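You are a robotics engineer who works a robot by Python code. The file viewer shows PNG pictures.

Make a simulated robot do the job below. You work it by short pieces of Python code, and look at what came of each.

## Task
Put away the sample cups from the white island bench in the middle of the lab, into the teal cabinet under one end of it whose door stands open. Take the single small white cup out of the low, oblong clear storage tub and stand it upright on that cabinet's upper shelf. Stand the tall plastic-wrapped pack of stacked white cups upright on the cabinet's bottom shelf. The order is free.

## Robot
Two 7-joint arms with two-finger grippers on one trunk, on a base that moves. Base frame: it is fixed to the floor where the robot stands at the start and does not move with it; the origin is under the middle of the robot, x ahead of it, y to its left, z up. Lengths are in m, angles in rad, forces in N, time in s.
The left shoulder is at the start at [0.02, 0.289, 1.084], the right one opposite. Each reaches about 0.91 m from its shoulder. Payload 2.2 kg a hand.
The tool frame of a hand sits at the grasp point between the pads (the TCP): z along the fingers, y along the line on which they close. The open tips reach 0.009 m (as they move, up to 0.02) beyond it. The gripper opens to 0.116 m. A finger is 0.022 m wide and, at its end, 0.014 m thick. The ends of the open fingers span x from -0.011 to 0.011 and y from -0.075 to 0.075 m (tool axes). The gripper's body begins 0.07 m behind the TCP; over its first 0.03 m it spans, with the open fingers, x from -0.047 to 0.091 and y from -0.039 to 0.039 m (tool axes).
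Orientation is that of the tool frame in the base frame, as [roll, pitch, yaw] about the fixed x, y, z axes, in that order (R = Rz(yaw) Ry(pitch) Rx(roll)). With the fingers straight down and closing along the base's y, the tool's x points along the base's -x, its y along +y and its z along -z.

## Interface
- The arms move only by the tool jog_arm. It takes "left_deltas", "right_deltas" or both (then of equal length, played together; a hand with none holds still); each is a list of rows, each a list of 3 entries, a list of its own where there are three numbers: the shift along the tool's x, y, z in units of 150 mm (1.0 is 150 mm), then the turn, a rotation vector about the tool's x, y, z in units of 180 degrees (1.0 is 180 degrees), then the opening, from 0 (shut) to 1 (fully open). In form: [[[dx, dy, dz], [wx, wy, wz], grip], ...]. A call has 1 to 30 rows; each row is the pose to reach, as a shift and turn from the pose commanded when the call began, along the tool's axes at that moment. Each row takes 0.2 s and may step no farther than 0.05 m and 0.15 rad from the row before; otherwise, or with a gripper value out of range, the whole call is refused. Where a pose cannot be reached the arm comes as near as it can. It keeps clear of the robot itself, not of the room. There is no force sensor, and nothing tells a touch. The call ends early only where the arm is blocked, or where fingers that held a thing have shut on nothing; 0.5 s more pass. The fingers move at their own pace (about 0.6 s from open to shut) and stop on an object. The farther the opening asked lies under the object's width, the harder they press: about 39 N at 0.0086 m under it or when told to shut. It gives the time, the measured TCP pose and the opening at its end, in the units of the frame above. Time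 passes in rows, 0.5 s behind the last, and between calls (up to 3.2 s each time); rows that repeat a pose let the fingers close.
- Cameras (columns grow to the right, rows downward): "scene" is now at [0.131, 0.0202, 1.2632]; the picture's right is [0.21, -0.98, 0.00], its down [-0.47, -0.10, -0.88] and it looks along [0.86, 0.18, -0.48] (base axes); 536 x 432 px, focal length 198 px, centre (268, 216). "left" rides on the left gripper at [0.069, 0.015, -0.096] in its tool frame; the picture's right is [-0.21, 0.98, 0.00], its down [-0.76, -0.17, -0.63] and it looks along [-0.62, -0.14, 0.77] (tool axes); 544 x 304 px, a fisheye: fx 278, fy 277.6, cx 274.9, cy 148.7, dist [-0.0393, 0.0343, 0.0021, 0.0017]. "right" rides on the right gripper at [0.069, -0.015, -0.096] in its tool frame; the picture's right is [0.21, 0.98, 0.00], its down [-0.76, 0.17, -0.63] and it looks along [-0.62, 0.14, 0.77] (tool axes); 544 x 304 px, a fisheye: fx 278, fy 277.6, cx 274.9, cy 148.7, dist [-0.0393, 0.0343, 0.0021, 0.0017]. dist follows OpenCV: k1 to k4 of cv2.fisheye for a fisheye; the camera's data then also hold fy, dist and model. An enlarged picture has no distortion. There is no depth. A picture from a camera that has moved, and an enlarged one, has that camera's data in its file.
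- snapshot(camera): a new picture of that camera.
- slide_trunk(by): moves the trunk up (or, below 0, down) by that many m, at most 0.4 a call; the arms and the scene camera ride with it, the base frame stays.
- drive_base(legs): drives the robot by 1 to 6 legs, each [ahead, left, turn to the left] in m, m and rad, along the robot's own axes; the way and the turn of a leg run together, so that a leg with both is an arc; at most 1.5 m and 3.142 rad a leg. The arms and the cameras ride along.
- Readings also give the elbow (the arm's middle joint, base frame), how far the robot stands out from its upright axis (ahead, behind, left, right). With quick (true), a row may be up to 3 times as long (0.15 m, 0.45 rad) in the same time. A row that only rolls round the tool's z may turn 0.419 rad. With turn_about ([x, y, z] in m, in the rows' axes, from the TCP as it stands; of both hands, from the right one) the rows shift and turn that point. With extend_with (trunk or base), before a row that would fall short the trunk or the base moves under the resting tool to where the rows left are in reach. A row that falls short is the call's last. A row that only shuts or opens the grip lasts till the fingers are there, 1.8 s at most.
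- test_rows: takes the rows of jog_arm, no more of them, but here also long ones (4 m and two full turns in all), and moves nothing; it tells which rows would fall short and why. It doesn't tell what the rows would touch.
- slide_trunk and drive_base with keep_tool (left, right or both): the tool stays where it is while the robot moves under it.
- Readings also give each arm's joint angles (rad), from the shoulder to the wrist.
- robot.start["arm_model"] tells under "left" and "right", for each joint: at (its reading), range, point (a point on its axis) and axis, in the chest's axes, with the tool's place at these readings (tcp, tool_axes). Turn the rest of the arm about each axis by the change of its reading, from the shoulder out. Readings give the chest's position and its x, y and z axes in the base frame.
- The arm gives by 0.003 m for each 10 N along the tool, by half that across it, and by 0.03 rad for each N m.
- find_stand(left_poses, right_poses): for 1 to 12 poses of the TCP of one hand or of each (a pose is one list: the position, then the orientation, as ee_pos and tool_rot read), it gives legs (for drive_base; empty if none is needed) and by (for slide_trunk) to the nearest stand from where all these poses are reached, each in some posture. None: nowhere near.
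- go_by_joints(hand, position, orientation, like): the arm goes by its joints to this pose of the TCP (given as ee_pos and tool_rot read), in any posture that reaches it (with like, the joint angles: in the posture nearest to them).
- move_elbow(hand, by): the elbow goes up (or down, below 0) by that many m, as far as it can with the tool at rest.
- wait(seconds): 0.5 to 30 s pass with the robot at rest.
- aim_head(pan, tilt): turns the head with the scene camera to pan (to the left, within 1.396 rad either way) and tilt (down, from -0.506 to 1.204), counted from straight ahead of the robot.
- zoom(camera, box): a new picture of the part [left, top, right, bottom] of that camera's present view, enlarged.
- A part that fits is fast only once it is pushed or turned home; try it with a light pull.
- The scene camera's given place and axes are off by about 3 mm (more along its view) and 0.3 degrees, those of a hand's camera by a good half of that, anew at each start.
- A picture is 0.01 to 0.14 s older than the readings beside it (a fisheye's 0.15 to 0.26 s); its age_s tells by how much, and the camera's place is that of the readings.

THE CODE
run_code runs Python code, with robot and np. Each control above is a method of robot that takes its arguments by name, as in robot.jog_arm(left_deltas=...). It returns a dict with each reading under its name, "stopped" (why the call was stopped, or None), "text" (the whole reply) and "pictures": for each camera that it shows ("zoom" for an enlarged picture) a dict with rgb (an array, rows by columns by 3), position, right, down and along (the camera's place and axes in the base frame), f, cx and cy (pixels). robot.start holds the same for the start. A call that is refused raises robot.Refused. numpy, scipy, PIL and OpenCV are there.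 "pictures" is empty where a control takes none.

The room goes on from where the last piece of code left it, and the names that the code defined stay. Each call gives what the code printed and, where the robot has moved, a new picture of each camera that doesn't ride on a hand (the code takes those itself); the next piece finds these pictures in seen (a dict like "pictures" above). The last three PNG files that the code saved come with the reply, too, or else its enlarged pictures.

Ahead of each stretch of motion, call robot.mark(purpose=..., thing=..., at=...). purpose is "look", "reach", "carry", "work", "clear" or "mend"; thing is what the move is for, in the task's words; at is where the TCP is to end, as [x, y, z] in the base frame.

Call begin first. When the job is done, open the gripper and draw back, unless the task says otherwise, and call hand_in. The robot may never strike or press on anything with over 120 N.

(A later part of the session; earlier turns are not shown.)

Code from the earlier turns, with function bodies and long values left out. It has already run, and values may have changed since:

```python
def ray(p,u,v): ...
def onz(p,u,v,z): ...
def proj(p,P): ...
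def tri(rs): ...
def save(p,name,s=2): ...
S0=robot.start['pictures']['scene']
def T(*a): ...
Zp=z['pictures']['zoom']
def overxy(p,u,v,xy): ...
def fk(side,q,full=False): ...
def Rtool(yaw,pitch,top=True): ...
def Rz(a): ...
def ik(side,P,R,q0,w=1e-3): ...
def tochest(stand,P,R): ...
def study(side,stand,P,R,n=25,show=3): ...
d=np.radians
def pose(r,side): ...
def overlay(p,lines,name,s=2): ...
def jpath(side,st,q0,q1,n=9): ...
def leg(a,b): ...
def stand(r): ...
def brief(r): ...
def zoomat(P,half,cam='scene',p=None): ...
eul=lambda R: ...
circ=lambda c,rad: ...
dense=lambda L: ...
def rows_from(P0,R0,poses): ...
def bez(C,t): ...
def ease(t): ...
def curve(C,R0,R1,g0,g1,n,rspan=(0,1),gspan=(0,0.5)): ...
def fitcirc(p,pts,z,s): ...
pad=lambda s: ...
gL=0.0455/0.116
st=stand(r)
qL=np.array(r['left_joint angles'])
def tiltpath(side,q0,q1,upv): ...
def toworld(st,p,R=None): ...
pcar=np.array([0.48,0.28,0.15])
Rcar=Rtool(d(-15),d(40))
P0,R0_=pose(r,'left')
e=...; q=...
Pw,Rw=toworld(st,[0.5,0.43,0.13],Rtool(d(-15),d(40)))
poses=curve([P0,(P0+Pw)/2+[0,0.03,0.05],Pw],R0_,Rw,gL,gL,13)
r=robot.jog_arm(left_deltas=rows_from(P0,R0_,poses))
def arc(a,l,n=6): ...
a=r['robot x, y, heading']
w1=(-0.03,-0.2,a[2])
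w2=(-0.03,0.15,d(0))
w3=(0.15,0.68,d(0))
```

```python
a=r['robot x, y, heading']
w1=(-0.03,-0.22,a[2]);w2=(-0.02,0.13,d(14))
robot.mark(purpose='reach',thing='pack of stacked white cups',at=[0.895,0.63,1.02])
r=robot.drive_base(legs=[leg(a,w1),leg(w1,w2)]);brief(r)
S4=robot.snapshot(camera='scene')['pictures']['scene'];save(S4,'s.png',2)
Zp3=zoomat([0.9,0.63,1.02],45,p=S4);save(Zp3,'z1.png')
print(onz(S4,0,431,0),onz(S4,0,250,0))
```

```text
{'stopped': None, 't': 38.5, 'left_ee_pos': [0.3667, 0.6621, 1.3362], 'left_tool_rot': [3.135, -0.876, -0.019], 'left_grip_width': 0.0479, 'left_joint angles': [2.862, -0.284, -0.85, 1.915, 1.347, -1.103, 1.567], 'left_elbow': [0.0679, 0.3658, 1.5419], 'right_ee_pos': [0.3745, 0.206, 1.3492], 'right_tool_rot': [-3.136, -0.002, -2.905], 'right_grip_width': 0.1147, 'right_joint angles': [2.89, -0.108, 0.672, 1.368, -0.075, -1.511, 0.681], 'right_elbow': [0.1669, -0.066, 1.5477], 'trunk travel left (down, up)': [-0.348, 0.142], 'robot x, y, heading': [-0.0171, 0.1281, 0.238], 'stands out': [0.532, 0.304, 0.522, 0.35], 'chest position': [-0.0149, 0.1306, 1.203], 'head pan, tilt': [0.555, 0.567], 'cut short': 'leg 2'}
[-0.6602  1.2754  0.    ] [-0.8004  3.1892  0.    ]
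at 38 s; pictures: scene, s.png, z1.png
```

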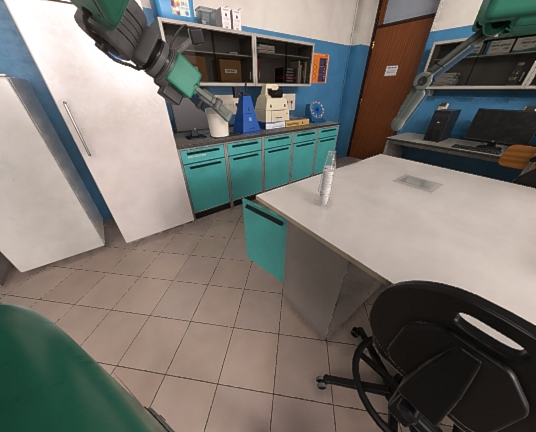

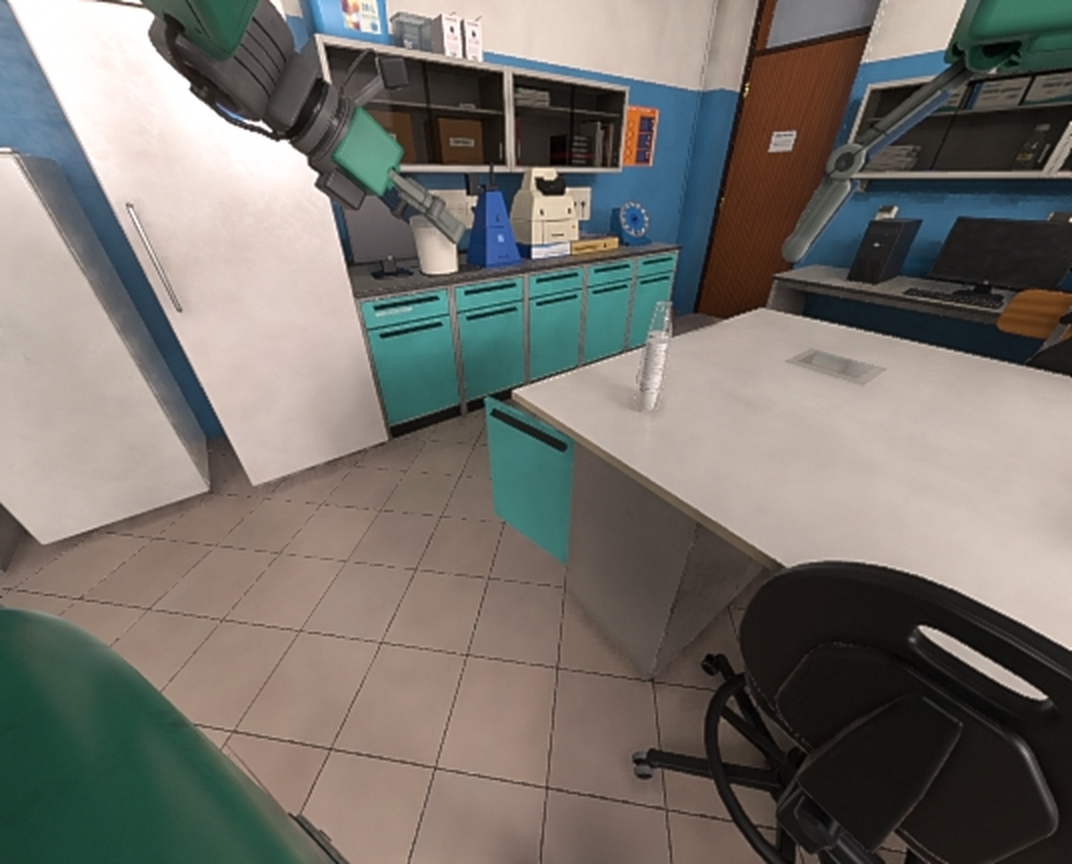

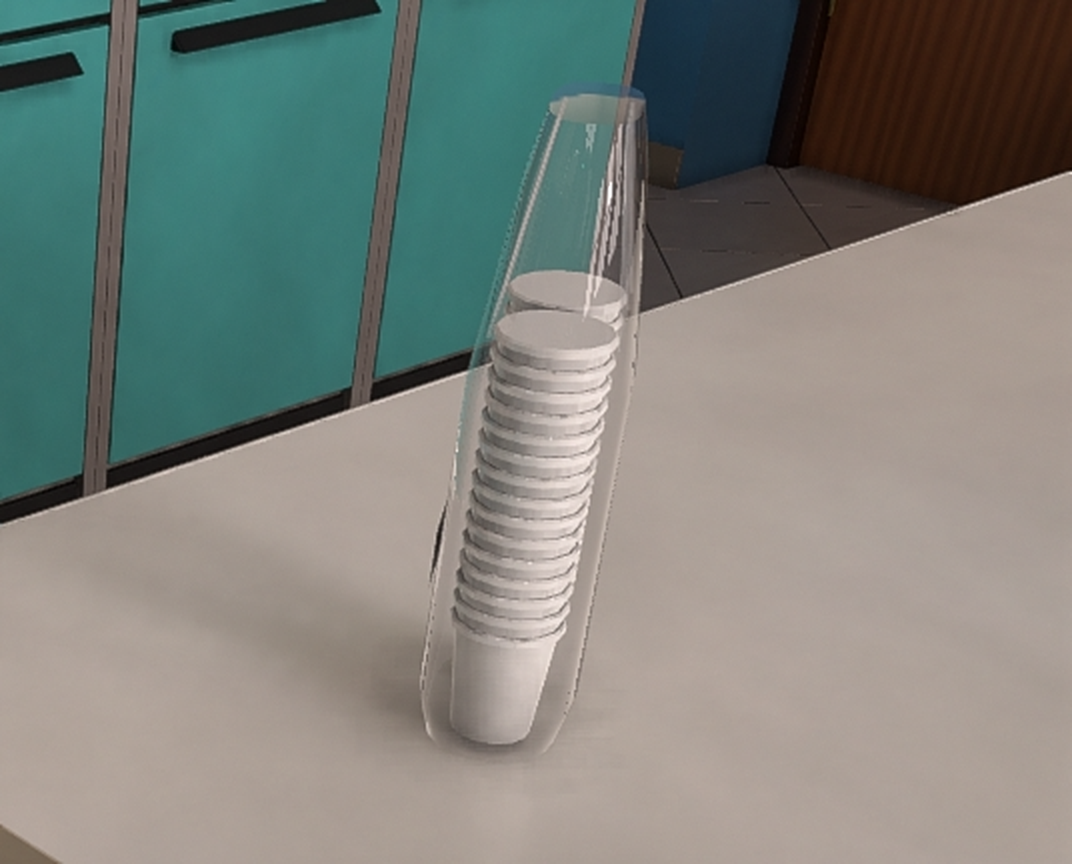

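```python
print(r['text'][:200], r['text'][-80:])
print('wrap top',T((Zp,415,103,2),(Zp3,597,103,2)))
print('front stack top',T((Zp,460,322,2),(Zp3,557,330,2)))
print('back stack top',T((Zp,480,298,2),(Zp3,568,290,2)))
print('front bottom',T((Zp,547,715,2),(Zp3,491,724,2)))
print('door top out',T((S0,249,665,3),(S4,485,398,2)),'door bottom out',T((S0,360,880,3),(S4,495,514,2)))
for n,(u,v) in dict(f1=(253,486),f2=(388,440),g1=(45,545),g2=(210,490),c=(462,415)).items(): print(n,onz(S4,u/2,v/2,0))
qR=np.array(r['right_joint angles'])
for s_ in ((0.15,0.72,d(0),1.2),(0.2,0.75,d(-8),1.2),(0.15,0.65,d(13),1.2),(0.1,0.8,d(0),1.2)):
    print(s_)
    for back in (0,0.14):
        Rp=Rtool(d(28),d(12));o=study('right',s_,np.array([0.895,0.63,1.02])-back*Rp[:,2],Rp,25,3)
```

```text
t: 38.5
left_ee_pos: [0.3667, 0.6621, 1.3362]
left_tool_rot: [3.135, -0.876, -0.019]
left_grip_width: 0.0479
left_joint angles: [2.862, -0.284, -0.85, 1.915, 1.347, -1.103, 1.567]
left_elbow: [0.0679, -0.0018], [0.0025, 0.0024, 1.0]]
head pan, tilt: [0.555, 0.567]
cut short: leg 2
wrap top (array([0.9034, 0.6348, 1.1479]), array([0.0005, 0.0005]))
front stack top (array([0.8914, 0.6286, 1.0664]), array([0.0008, 0.0008]))
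back stack top (array([0.9332, 0.6492, 1.0667]), array([0.0003, 0.0003]))
front bottom (array([0.8792, 0.6217, 0.9018]), array([0.0003, 0.0003]))
door top out (array([0.868 , 1.2679, 0.6898]), array([0.0018, 0.0018])) door bottom out (array([0.8683, 1.2646, 0.0978]), array([0.0007, 0.0007]))
f1 [0.1458 2.4098 0.    ]
f2 [0.8666 2.3159 0.    ]
g1 [-0.6249  2.6048  0.    ]
g2 [-0.0237  2.5318  0.    ]
c [1.3788 2.2465 0.    ]
(0.15, 0.72, np.float64(0.0), 1.2)
    0.9 [ 1.32  0.5   1.56  1.43 -0.03  0.45  1.48] elbow [0.49 0.28 1.12]
    0.87 [ 1.53  0.47  1.23  1.43 -0.21  0.48  1.94] elbow [0.5  0.29 1.18]
    0.72 [1.14 0.48 1.85 1.43 0.14 0.46 1.09] elbow [0.48 0.29 1.07]
    0.54 [ 1.77  0.75  1.    1.97 -0.25  0.7   2.03] elbow [0.45 0.2  1.24]
    0.54 [ 1.86  0.7   0.87  1.97 -0.3   0.73  2.17] elbow [0.45 0.21 1.27]
    0.54 [ 1.72  0.77  1.06  1.97 -0.23  0.69  1.97] elbow [0.45 0.2  1.23]
(0.2, 0.75, np.float64(-0.13962634015954636), 1.2)
    0.83 [ 1.44  0.43  1.38  1.49 -0.15  0.45  1.72] elbow [0.5  0.29 1.15]
    0.71 [1.12 0.42 1.86 1.49 0.2  0.46 0.98] elbow [0.47 0.3  1.06]
    0.39 [ 1.83  0.23  0.75  1.49 -0.46  0.6   2.61] elbow [0.52 0.35 1.27]
    0.32 [0.77 0.65 2.25 2.01 0.35 0.69 0.66] elbow [0.37 0.23 1.  ]
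    0.29 [0.74 0.63 2.28 2.01 0.37 0.7  0.62] elbow [0.37 0.24 0.99]
    0.24 [ 2.16  0.29  0.43  2.01  2.63 -0.91 -0.35] elbow [0.47 0.33 1.37]
(0.15, 0.65, np.float64(0.22689280275926285), 1.2)
    0.88 [ 1.34  0.68  1.51  1.64 -0.09  0.7   1.62] elbow [0.56 0.24 1.13]
    0.36 [ 1.97  0.32  0.5   1.64 -0.22  0.82  2.64] elbow [0.58 0.35 1.31]
    0.05 [ 2.06 -0.35 -0.23  1.64 -0.16  0.97 -2.71] elbow [0.51 0.56 1.34]
    0.36 [ 0.91  0.93  2.01  2.16 -0.01  0.91  1.25] elbow [0.49 0.15 1.06]
    0.36 [ 1.53  0.96  1.28  2.16 -0.12  0.94  1.74] elbow [0.52 0.15 1.18]
    0.11 [0.57 0.75 2.45 2.16 0.09 0.93 0.86] elbow [0.45 0.18 0.98]
(0.1, 0.8, np.float64(0.0), 1.2)
    0.94 [1.33 0.54 1.6  1.22 0.09 0.2  1.36] elbow [0.44 0.35 1.12]
    0.94 [1.32 0.54 1.6  1.22 0.1  0.2  1.34] elbow [0.44 0.35 1.12]
    0.86 [ 1.5   0.52  1.27  1.22 -0.45  0.23  2.14] elbow [0.45 0.35 1.17]
    0.72 [ 1.53  0.92  1.32  1.79 -0.19  0.39  1.77] elbow [0.36 0.24 1.18]
    0.72 [ 1.44  0.93  1.44  1.79 -0.09  0.38  1.61] elbow [0.36 0.24 1.17]
    0.58 [ 1.9   0.78  0.79  1.79 -0.56  0.51  2.42] elbow [0.38 0.27 1.27]
at 38 s; pictures: none, as the robot has not moved
```

```python
a=r['robot x, y, heading']
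robot.mark(purpose='reach',thing='pack of stacked white cups',at=[0.895,0.63,1.02])
r=robot.drive_base(legs=[leg(a,(0.15,0.77,0.0))]);print(r['stopped'],r.get('cut short'))
r=robot.aim_head(pan=-0.25,tilt=0.6);brief(r)
S5=robot.snapshot(camera='scene')['pictures']['scene'];save(S5,'s.png',2)
Zp4=zoomat([0.9,0.63,1.02],50,p=S5);save(Zp4,'z1.png')
```

```text
None None
{'stopped': None, 't': 44.3, 'left_ee_pos': [0.649, 1.1967, 1.3346], 'left_tool_rot': [3.135, -0.876, -0.257], 'left_grip_width': 0.0479, 'left_joint angles': [2.862, -0.284, -0.848, 1.915, 1.347, -1.103, 1.567], 'left_elbow': [0.2866, 0.9758, 1.5443], 'right_ee_pos': [0.5483, 0.7508, 1.3472], 'right_tool_rot': [-3.141, -0.001, 3.14], 'right_grip_width': 0.1147, 'right_joint angles': [2.892, -0.106, 0.672, 1.368, -0.075, -1.51, 0.681], 'right_elbow': [0.2801, 0.5376, 1.5454], 'trunk travel left (down, up)': [-0.348, 0.142], 'robot x, y, heading': [0.1506, 0.7662, -0.004], 'stands out': [0.532, 0.304, 0.521, 0.35], 'chest position': [0.1516, 0.7708, 1.2022], 'head pan, tilt': [-0.251, 0.599]}
at 44 s; pictures: scene, s.png, z1.png
```

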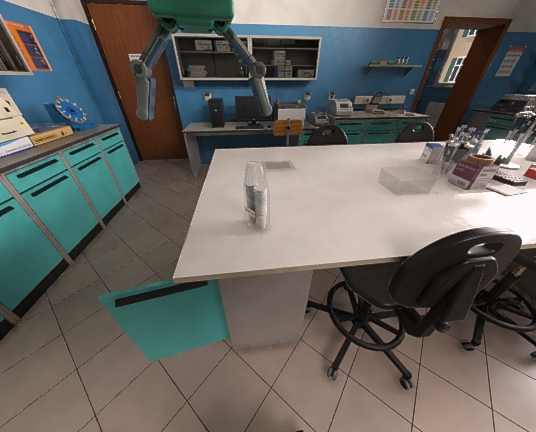

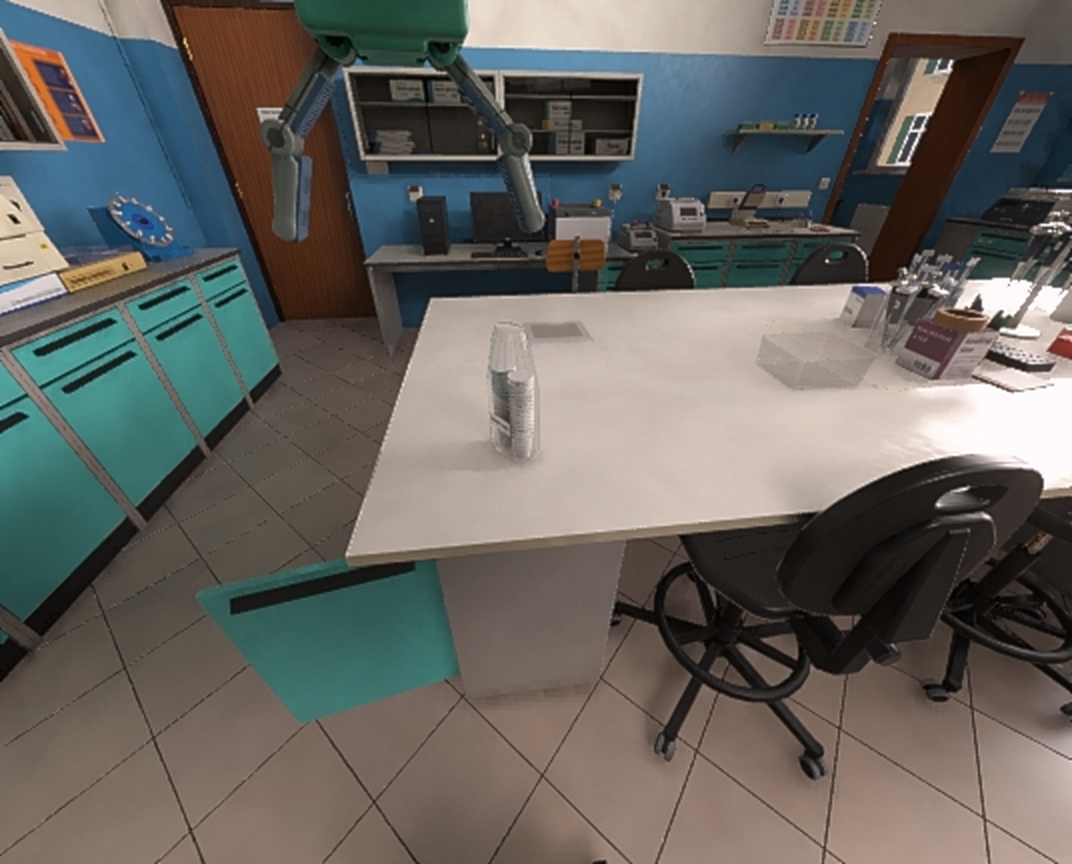

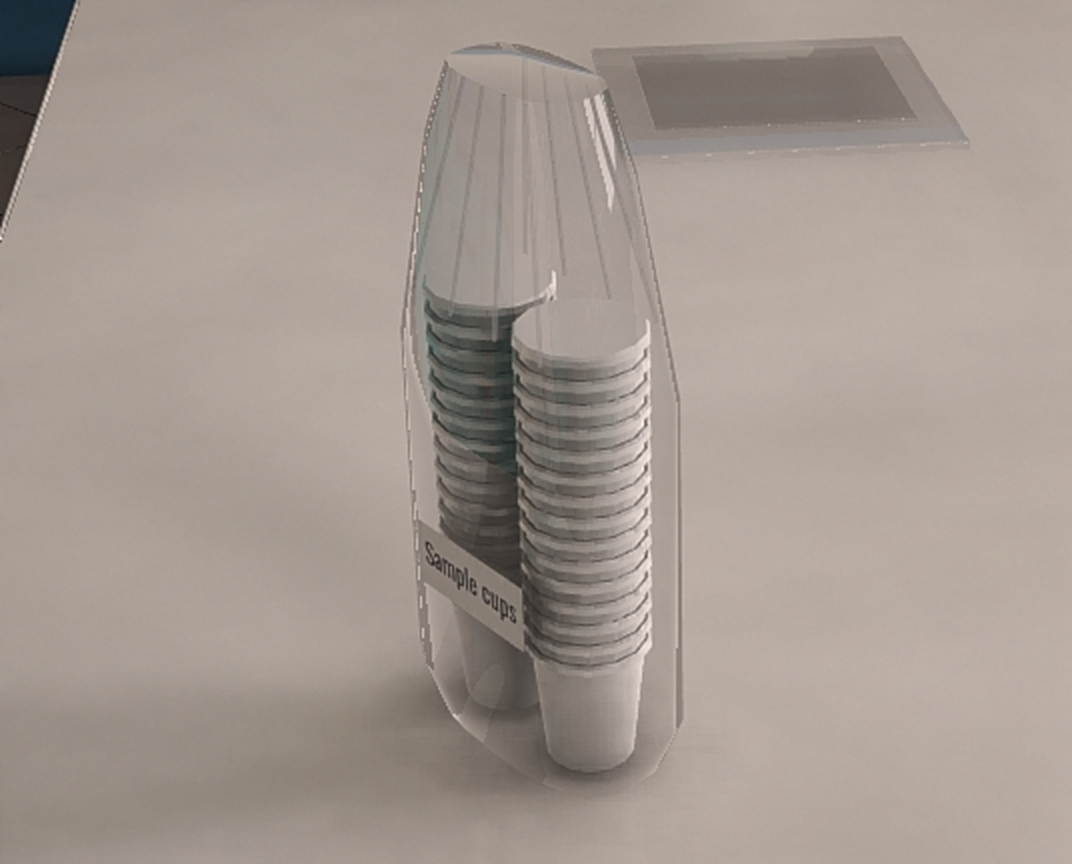

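```python
print('wrap top',T((Zp4,527,72,2),(Zp3,597,103,2)))
f_,e=T((Zp4,582,330,2),(Zp3,557,330,2));print(f_,e)
b_,e=T((Zp4,490,280,2),(Zp3,568,290,2));print(b_,e,np.degrees(np.arctan2(*(b_-f_)[1::-1])))
print('front bottom',T((Zp4,590,745,2),(Zp3,491,724,2)))
PC=(f_+b_)/2;PC[2]=0.9;py=np.arctan2(*(b_-f_)[1::-1])
ell=lambda c,a_,b2,z,yw:[np.array([c[0],c[1],z])+Rz(yw)@[a_*np.cos(t),b2*np.sin(t),0] for t in np.linspace(0,2*np.pi,33)]
overlay(Zp4,[(ell(PC,0.06,0.031,0.92,py),'red'),(ell(PC,0.06,0.031,1.05,py),'red'),(ell(PC,0.032,0.017,1.148,py),'red')],'z1.png')
st=stand(r);qR=np.array(r['right_joint angles'])
Rp=Rtool(py,d(10));hv=np.array([np.cos(py),np.sin(py),0])
GP=PC-0.010*hv+[0,0,0.115]
PREP=GP-0.125*Rp[:,2]+[0,0,0.03]
for seed in ([1.6,0.75,1.2,1.9,-0.2,0.6,1.8],[2.1,0.3,0.5,1.9,2.6,-0.9,-0.35]):
    q,e=ik('right',*tochest(st,PREP,Rp),np.array(seed));print(q,e)
    jpath('right',st,qR,q,7)
```

```text
wrap top (array([0.8954, 0.6308, 1.1498]), array([0.0001, 0.0001]))
[0.8739 0.62   1.0721] [0.0003 0.0003]
[0.9181 0.6415 1.0718] [0.0002 0.0002] 25.956193871534172
front bottom (array([0.8754, 0.62  , 0.9036]), array([0.0001, 0.0001]))
[ 1.6142  0.8938  1.2224  1.9945 -0.2073  0.6466  1.8311] 7.365378400615691e-07
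0.0 tcp [0.54 0.74 1.35] wrist [0.54 0.74 1.56] elbow [0.28 0.53 1.55] z [ 0.01  0.   -1.  ]
0.17 tcp [0.6  0.77 1.29] wrist [0.6  0.7  1.48] elbow [0.35 0.48 1.52] z [ 0.    0.33 -0.94]
0.33 tcp [0.64 0.78 1.24] wrist [0.63 0.66 1.4 ] elbow [0.41 0.42 1.47] z [ 0.05  0.62 -0.78]
0.5 tcp [0.69 0.78 1.2 ] wrist [0.65 0.61 1.32] elbow [0.45 0.36 1.41] z [ 0.18  0.81 -0.56]
0.67 tcp [0.73 0.75 1.17] wrist [0.64 0.57 1.24] elbow [0.46 0.3  1.34] z [ 0.41  0.84 -0.35]
0.83 tcp [0.76 0.67 1.12] wrist [0.62 0.53 1.17] elbow [0.45 0.25 1.26] z [ 0.67  0.71 -0.21]
1.0 tcp [0.77 0.57 1.07] wrist [0.59 0.48 1.1 ] elbow [0.42 0.21 1.2 ] z [ 0.89  0.43 -0.17]
[ 2.1908  0.4309  0.3673  1.9947  2.6484 -0.9064 -0.3742] 9.139696567956475e-07
0.0 tcp [0.54 0.74 1.35] wrist [0.54 0.74 1.56] elbow [0.28 0.53 1.55] z [ 0.01  0.   -1.  ]
0.17 tcp [0.53 0.78 1.32] wrist [0.59 0.69 1.5 ] elbow [0.32 0.5  1.53] z [-0.33  0.43 -0.84]
0.33 tcp [0.54 0.81 1.33] wrist [0.63 0.64 1.42] elbow [0.36 0.47 1.51] z [-0.42  0.79 -0.45]
0.5 tcp [0.6  0.8  1.33] wrist [0.65 0.6  1.34] elbow [0.39 0.43 1.49] z [-0.21  0.98 -0.03]
0.67 tcp [0.69 0.75 1.3 ] wrist [0.65 0.55 1.26] elbow [0.42 0.4  1.45] z [0.21 0.95 0.21]
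0.83 tcp [0.76 0.67 1.21] wrist [0.63 0.52 1.18] elbow [0.44 0.37 1.42] z [0.65 0.74 0.15]
1.0 tcp [0.77 0.57 1.07] wrist [0.59 0.48 1.1 ] elbow [0.46 0.33 1.37] z [ 0.89  0.43 -0.17]
at 44 s; pictures: z1.png
```

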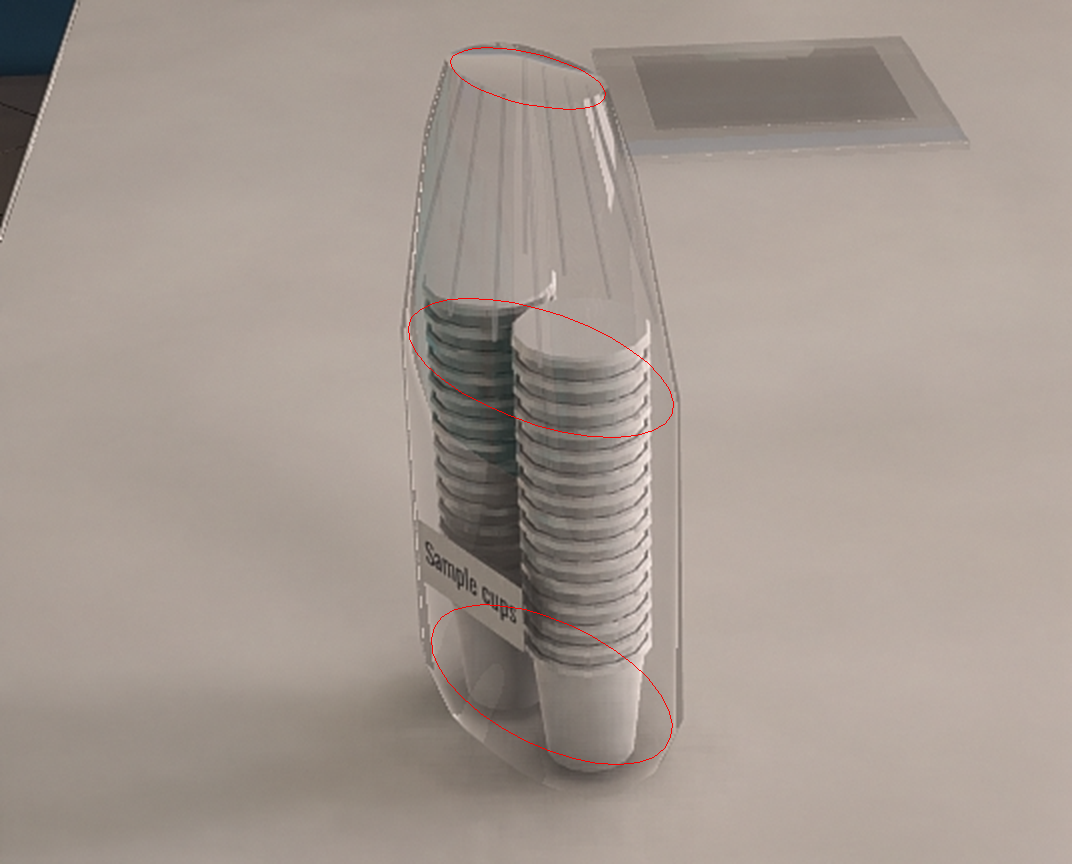

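```python
GP=PC-0.008*hv+[0,0,0.118]
PREP=GP-0.165*Rp[:,2]+[0,0,0.04]
q,e=ik('right',*tochest(st,PREP,Rp),np.array([1.6,0.9,1.3,2.1,-0.15,0.65,1.75]));print(q,e)
mind=9
for s in np.linspace(0,1,41):
    p,R=toworld(st,*fk('right',qR+(q-qR)*s))
    for x in ([0,.075,.01],[0,-.075,.01],[.091,0,-.07]):
        w=p+R@np.array(x)
        if w[2]<1.2: mind=min(mind,np.linalg.norm((w-(PC-0.03*hv))[:2])-0.033)
print('clear',mind)
if mind>0.05 and e<1e-3:
    robot.mark(purpose='reach',thing='pack of stacked white cups',at=GP.tolist())
    r=robot.go_by_joints(hand='right',position=PREP.tolist(),orientation=eul(Rp),like=q.tolist());brief(r)
    R1=robot.snapshot(camera='right')['pictures']['right']
    overlay(R1,[(ell(PC,0.063,0.032,0.92,py),'red'),(ell(PC,0.063,0.032,1.05,py),'red'),(circ([f_[0],f_[1],0.903],0.0165),'green')],'r.png')
    Z=zoomat([0.85,0.6,1.02],70);overlay(Z,[(ell(PC,0.063,0.032,0.92,py),'red')],'z1.png')
```

```text
[ 1.6141  1.0021  1.2721  2.1254 -0.1314  0.6644  1.7263] 4.97159857207632e-07
clear 0.03510365072713728
at 44 s; pictures: none, as the robot has not moved
```

```python
PREP=GP-0.185*Rp[:,2]+[0,-0.015,0.05]
q,e=ik('right',*tochest(st,PREP,Rp),np.array([1.6,1.0,1.3,2.1,-0.15,0.65,1.75]));print(q,e)
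mind=9
for s in np.linspace(0,1,41):
    p,R=toworld(st,*fk('right',qR+(q-qR)*s))
    for x in ([0,.075,.01],[0,-.075,.01],[.091,0,-.07]):
        w=p+R@np.array(x)
        if w[2]<1.2: mind=min(mind,np.linalg.norm((w-(PC-0.03*hv))[:2])-0.033)
print('clear',mind)
if mind>0.05 and e<1e-3:
    robot.mark(purpose='reach',thing='pack of stacked white cups',at=GP.tolist())
    r=robot.go_by_joints(hand='right',position=PREP.tolist(),orientation=eul(Rp),like=q.tolist());brief(r)
    R1=robot.snapshot(camera='right')['pictures']['right']
    overlay(R1,[(ell(PC,0.063,0.032,0.92,py),'red'),(ell(PC,0.063,0.032,1.05,py),'red'),(circ([f_[0],f_[1],0.903],0.0165),'green')],'r.png')
    Z=zoomat([0.85,0.6,1.02],70);overlay(Z,[(ell(PC,0.063,0.032,0.92,py),'red')],'z1.png')
```

```text
[ 1.6515  1.0954  1.2645  2.1889 -0.0962  0.6306  1.689 ] 1.216695363274104e-06
clear 0.04935100836309492
at 44 s; pictures: none, as the robot has not moved
```

```python
robot.mark(purpose='reach',thing='pack of stacked white cups',at=GP.tolist())
r=robot.go_by_joints(hand='right',position=PREP.tolist(),orientation=eul(Rp),like=q.tolist());brief(r)
R1=robot.snapshot(camera='right')['pictures']['right']
overlay(R1,[(ell(PC,0.063,0.032,0.92,py),'red'),(ell(PC,0.063,0.032,1.05,py),'red'),(circ([f_[0],f_[1],0.903],0.0165),'green')],'r.png')
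Z=zoomat([0.85,0.6,1.02],70);overlay(Z,[(ell(PC,0.063,0.032,0.92,py),'red')],'z1.png')
```

```text
{'stopped': None, 't': 48.1, 'left_ee_pos': [0.6498, 1.1926, 1.3352], 'left_tool_rot': [3.14, -0.873, -0.262], 'left_grip_width': 0.0479, 'left_joint angles': [2.862, -0.281, -0.85, 1.915, 1.347, -1.103, 1.566], 'left_elbow': [0.2863, 0.9779, 1.5407], 'right_ee_pos': [0.7254, 0.5331, 1.1003], 'right_tool_rot': [3.139, -1.391, 0.456], 'right_grip_width': 0.1147, 'right_joint angles': [1.686, 1.098, 1.234, 2.19, -0.096, 0.627, 1.7], 'right_elbow': [0.3573, 0.1695, 1.2147], 'trunk travel left (down, up)': [-0.348, 0.142], 'robot x, y, heading': [0.1506, 0.7663, -0.004], 'stands out': [0.619, 0.305, 0.518, 0.675], 'chest position': [0.1512, 0.7663, 1.2035], 'head pan, tilt': [-0.251, 0.599]}
at 48 s; pictures: scene, r.png, z1.png
```

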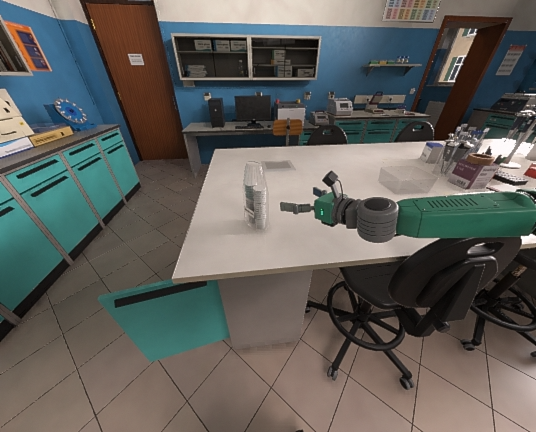

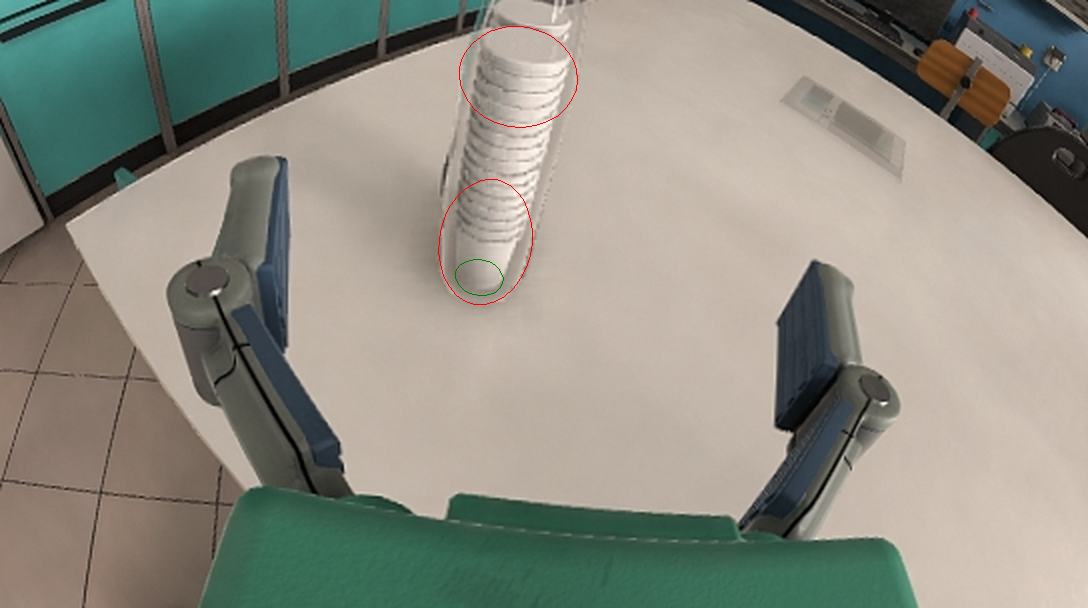

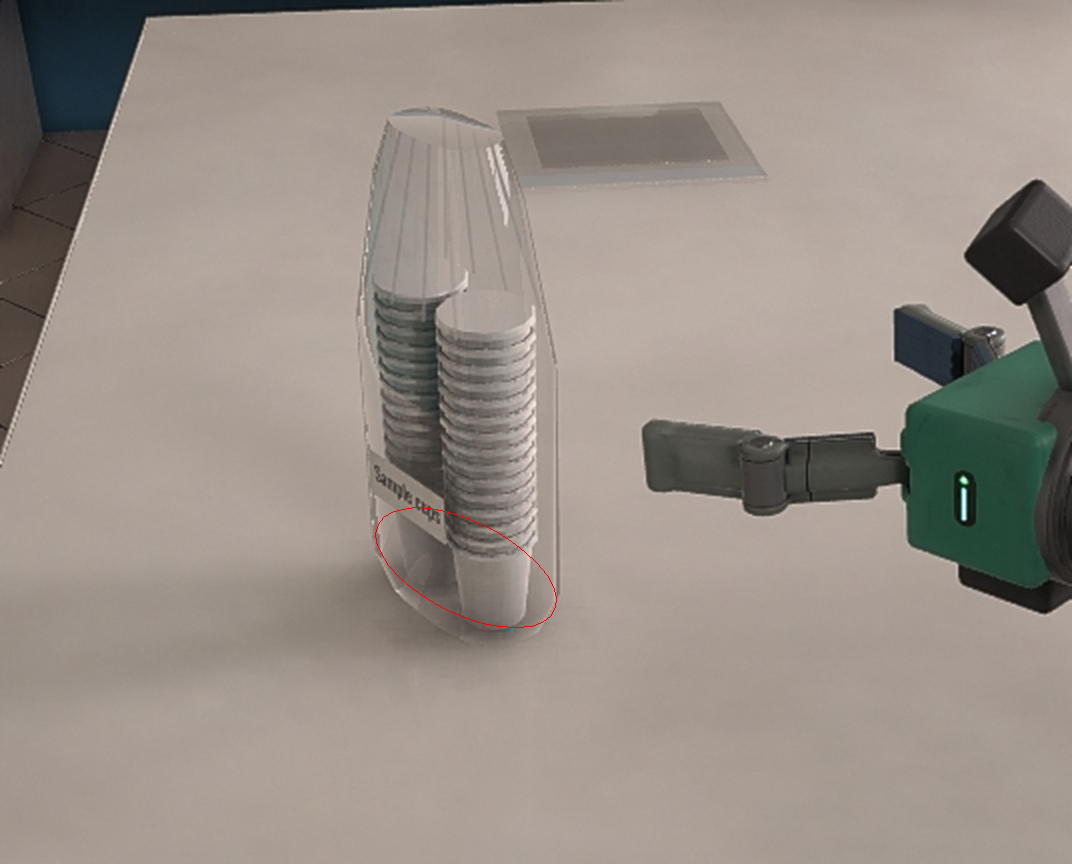

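```python
P0,R0_=pose(r,'right')
M=GP-0.082*hv+[0,0,0.006]
poses=curve([P0,M-0.04*hv+[0,0,0.01],M],R0_,Rp,1,1,5)
r=robot.jog_arm(right_deltas=rows_from(P0,R0_,poses));brief(r)
R2=robot.snapshot(camera='right')['pictures']['right']
overlay(R2,[(ell(PC,0.063,0.032,0.92,py),'red'),(ell(PC,0.063,0.032,1.02,py),'red'),(circ([f_[0],f_[1],0.903],0.0165),'green')],'r.png')
```

```text
{'stopped': None, 't': 50.0, 'left_ee_pos': [0.6498, 1.193, 1.3352], 'left_tool_rot': [3.14, -0.873, -0.26], 'left_grip_width': 0.0479, 'left_joint angles': [2.866, -0.283, -0.85, 1.916, 1.347, -1.103, 1.566], 'left_elbow': [0.2845, 0.9782, 1.5391], 'right_ee_pos': [0.8142, 0.5906, 1.0252], 'right_tool_rot': [-3.135, -1.404, 0.447], 'right_grip_width': 0.1147, 'right_joint angles': [1.463, 0.796, 1.318, 1.812, -0.311, 0.593, 1.864], 'right_elbow': [0.4421, 0.239, 1.165], "right joints allow a turn about the tool's z of": [2.618, -4.887], 'trunk travel left (down, up)': [-0.348, 0.142], 'robot x, y, heading': [0.1507, 0.7663, -0.004], 'stands out': [0.709, 0.304, 0.519, 0.605], 'chest position': [0.1523, 0.7678, 1.2032], 'head pan, tilt': [-0.251, 0.599]}
at 50 s; pictures: scene, r.png
```

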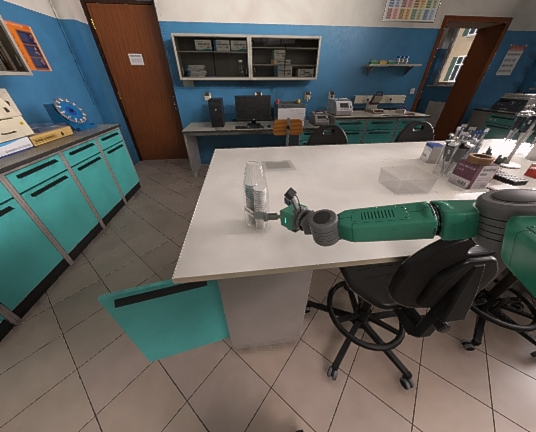

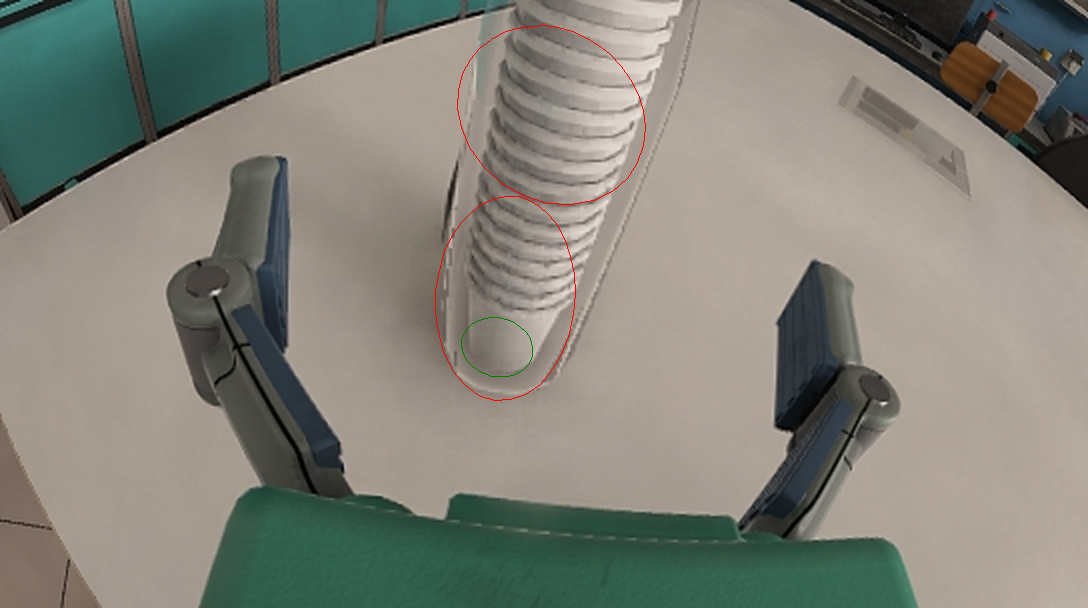

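```python
P0,R0_=pose(r,'right')
lv=np.array([-hv[1],hv[0],0])
GP=PC-0.012*hv-0.0015*lv+[0,0,0.118]
gR=0.053/0.116
poses=curve([P0,GP],R0_,Rp,1,0.85,4,gspan=(0.5,1))+[(GP,Rp,gR)]
r=robot.jog_arm(right_deltas=rows_from(P0,R0_,poses));brief(r)
R3=robot.snapshot(camera='right')['pictures']['right'];save(R3,'r.png')
Z=zoomat([0.87,0.61,1.02],60);overlay(Z,[(ell(PC,0.063,0.032,0.92,py),'red')],'z1.png')
```

```text
{'stopped': None, 't': 52.3, 'left_ee_pos': [0.6504, 1.1946, 1.3347], 'left_tool_rot': [3.138, -0.873, -0.26], 'left_grip_width': 0.0479, 'left_joint angles': [2.866, -0.283, -0.85, 1.918, 1.347, -1.103, 1.564], 'left_elbow': [0.2847, 0.9771, 1.5426], 'right_ee_pos': [0.8857, 0.6249, 1.0169], 'right_tool_rot': [-3.125, -1.396, 0.438], 'right_grip_width': 0.0544, 'right_joint angles': [1.447, 0.602, 1.347, 1.508, -0.295, 0.476, 1.892], 'right_elbow': [0.4812, 0.2995, 1.1593], "right joints allow a turn about the tool's z of": [2.793, -4.363], 'trunk travel left (down, up)': [-0.348, 0.142], 'robot x, y, heading': [0.1506, 0.7663, -0.004], 'stands out': [0.776, 0.304, 0.519, 0.548], 'chest position': [0.1526, 0.7683, 1.2032], 'head pan, tilt': [-0.251, 0.599]}
at 52 s; pictures: scene, r.png, z1.png
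```

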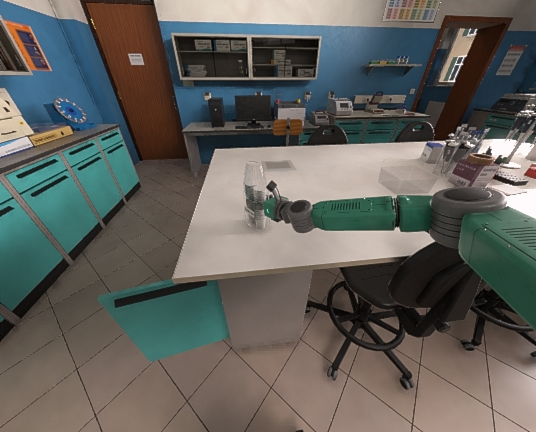

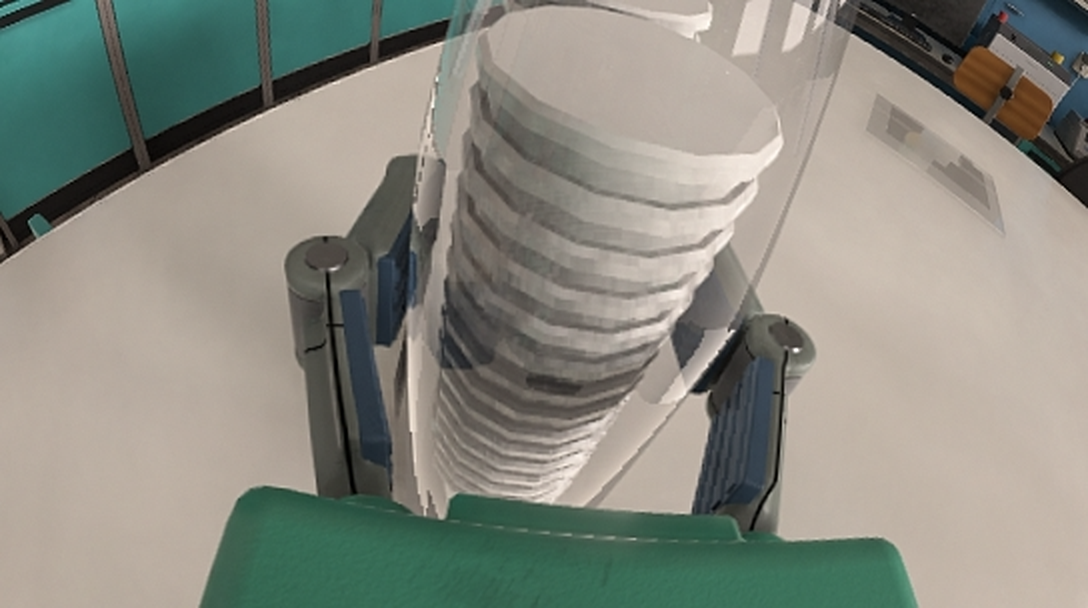

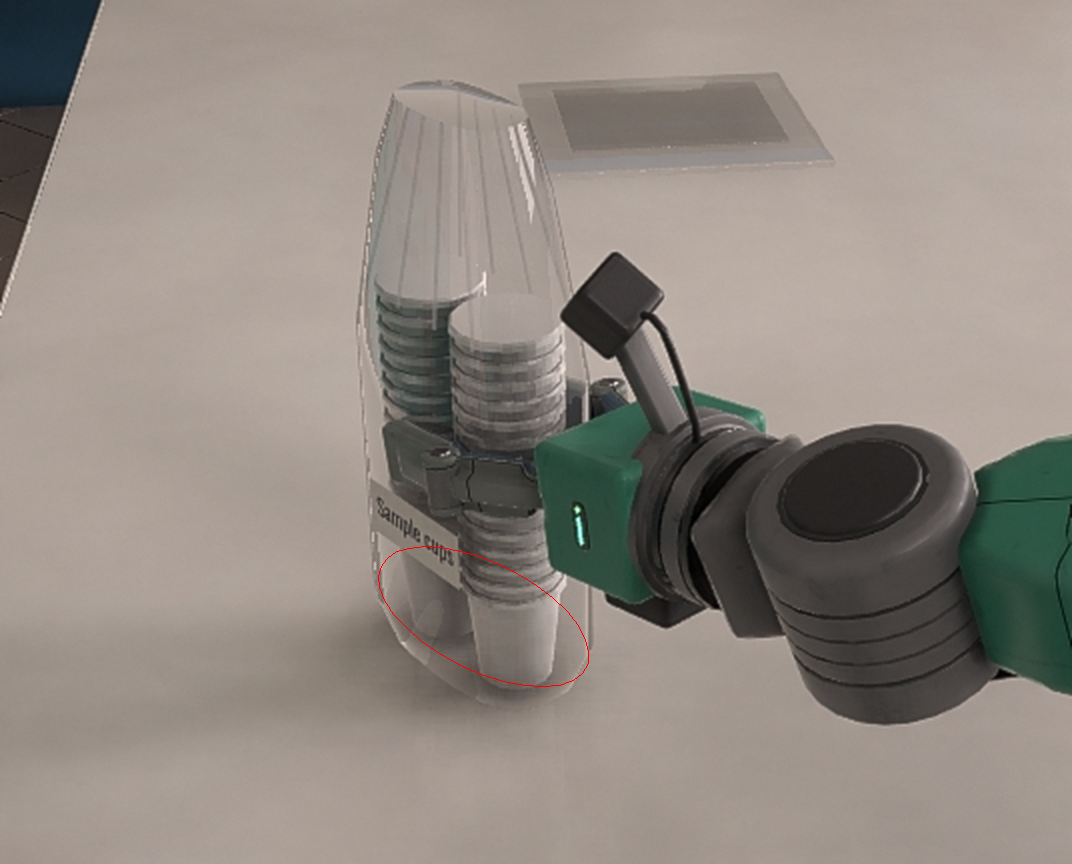

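```python
P0,R0_=pose(r,'right');st=stand(r)
Rgrip=R0_.copy();packdz=P0[2]-0.9
gR=0.0498/0.116
Pw=toworld(st,[0.56,-0.19,-0.07])
poses=[(P0,R0_,gR)]+curve([P0,P0+[0,0,0.09],Pw],R0_,R0_,gR,gR,8)
rows=rows_from(P0,R0_,poses)
t=robot.test_rows(right_deltas=rows)['text'];print(t)
if 'every row is in reach' in t:
    robot.mark(purpose='carry',thing='pack of stacked white cups',at=Pw.tolist())
    r=robot.jog_arm(right_deltas=rows);brief(r)
    R4=robot.snapshot(camera='right')['pictures']['right'];save(R4,'r.png')
    L9=robot.snapshot(camera='left')['pictures']['left'];save(L9,'l.png')
a=r['robot x, y, heading'];w1=(0.3,1.5,a[2]);w2=(1.41,1.56,d(-97.5))
print(leg(w1,w2));print(arc(w1,leg(w1,w2),7))
```

```text
every row is in reach
{'stopped': None, 't': 55.8, 'left_ee_pos': [0.6503, 1.1939, 1.3359], 'left_tool_rot': [3.14, -0.873, -0.262], 'left_grip_width': 0.0479, 'left_joint angles': [2.864, -0.283, -0.85, 1.916, 1.347, -1.103, 1.566], 'left_elbow': [0.2836, 0.9767, 1.5418], 'right_ee_pos': [0.7157, 0.5736, 1.1332], 'right_tool_rot': [-3.118, -1.394, 0.431], 'right_grip_width': 0.0544, 'right_joint angles': [1.805, 1.0, 1.199, 2.239, 0.017, 0.747, 1.7], 'right_elbow': [0.3847, 0.1875, 1.2444], "right joints allow a turn about the tool's z of": [2.269, -4.712], 'trunk travel left (down, up)': [-0.348, 0.142], 'robot x, y, heading': [0.1506, 0.7663, -0.004], 'stands out': [0.606, 0.305, 0.518, 0.654], 'chest position': [0.1519, 0.7674, 1.2032], 'head pan, tilt': [-0.251, 0.599]}
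[0.7747601339765516, 0.9901739479357969, -1.6976960206944713]
[[ 0.3     1.5    -0.004 ]
 [ 0.4512  1.6441 -0.2869]
 [ 0.6366  1.7402 -0.5699]
 [ 0.8414  1.7808 -0.8528]
 [ 1.0495  1.7626 -1.1358]
 [ 1.2442  1.6869 -1.4187]
 [ 1.41    1.56   -1.7017]]
at 56 s; pictures: scene, r.png, l.png
```

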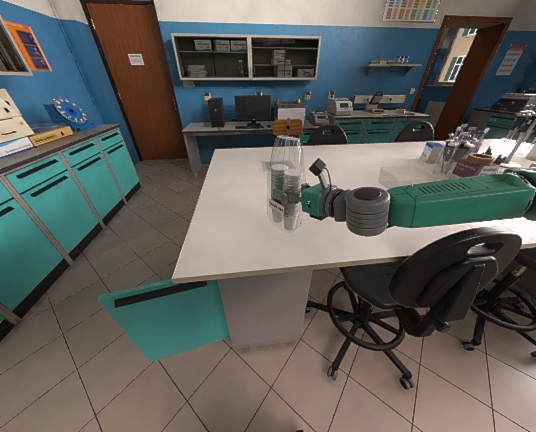

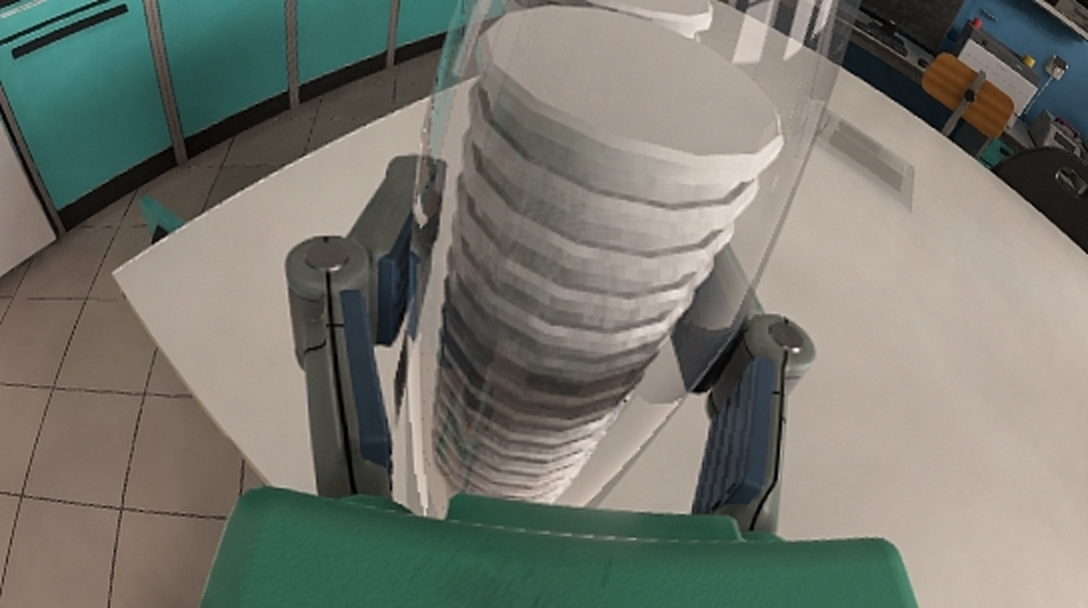

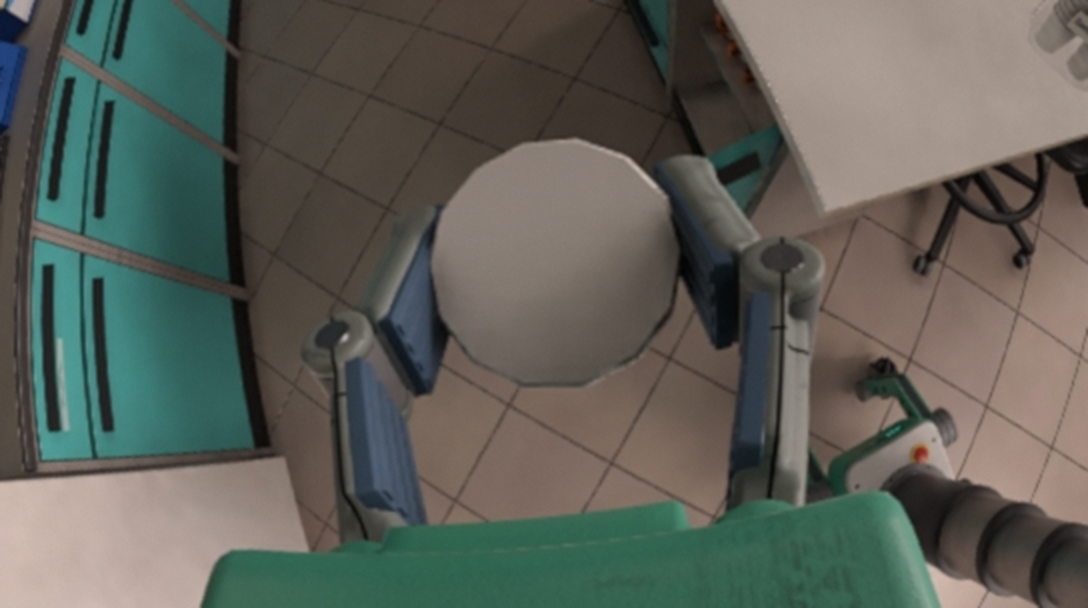

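```python
print('own caster',onz(L9,880/2,366/2,0.04)-[*a[:2],0])
robot.mark(purpose='carry',thing='pack of stacked white cups and small white cup, to the teal cabinet',at=toworld((*w2,1.2),[0.56,-0.19,-0.07]).tolist())
if np.linalg.norm((onz(L9,880/2,360/2,0.04)-[*a[:2],0])[:2])<0.45:
    r=robot.drive_base(legs=[leg(a,w1),leg(w1,w2)]);brief(r)
    S6=robot.snapshot(camera='scene')['pictures']['scene'];save(S6,'s.png',2)
    Zk=zoomat([1.08,0.8,0.42],85,p=S6);save(Zk,'z1.png')
    L10=robot.snapshot(camera='left')['pictures']['left'];save(L10,'l.png')
```

```text
own caster [ 0.2516 -0.1991  0.04  ]
{'stopped': None, 't': 66.0, 'left_ee_pos': [1.7322, 0.9947, 1.3347], 'left_tool_rot': [3.14, -0.875, -1.988], 'left_grip_width': 0.0479, 'left_joint angles': [2.864, -0.283, -0.85, 1.916, 1.347, -1.103, 1.566], 'left_elbow': [1.5751, 1.3891, 1.5404], 'right_ee_pos': [1.1085, 1.0265, 1.1328], 'right_tool_rot': [-3.119, -1.396, -1.296], 'right_grip_width': 0.0544, 'right_joint angles': [1.805, 1.002, 1.199, 2.239, 0.016, 0.745, 1.702], 'right_elbow': [0.7809, 1.4145, 1.2462], 'trunk travel left (down, up)': [-0.348, 0.142], 'robot x, y, heading': [1.3928, 1.5609, -1.729], 'stands out': [0.606, 0.308, 0.518, 0.654], 'chest position': [1.3883, 1.5534, 1.203], 'head pan, tilt': [-0.251, 0.599], 'cut short': 'leg 2'}
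at 66 s; pictures: scene, s.png, z1.png, l.png
```

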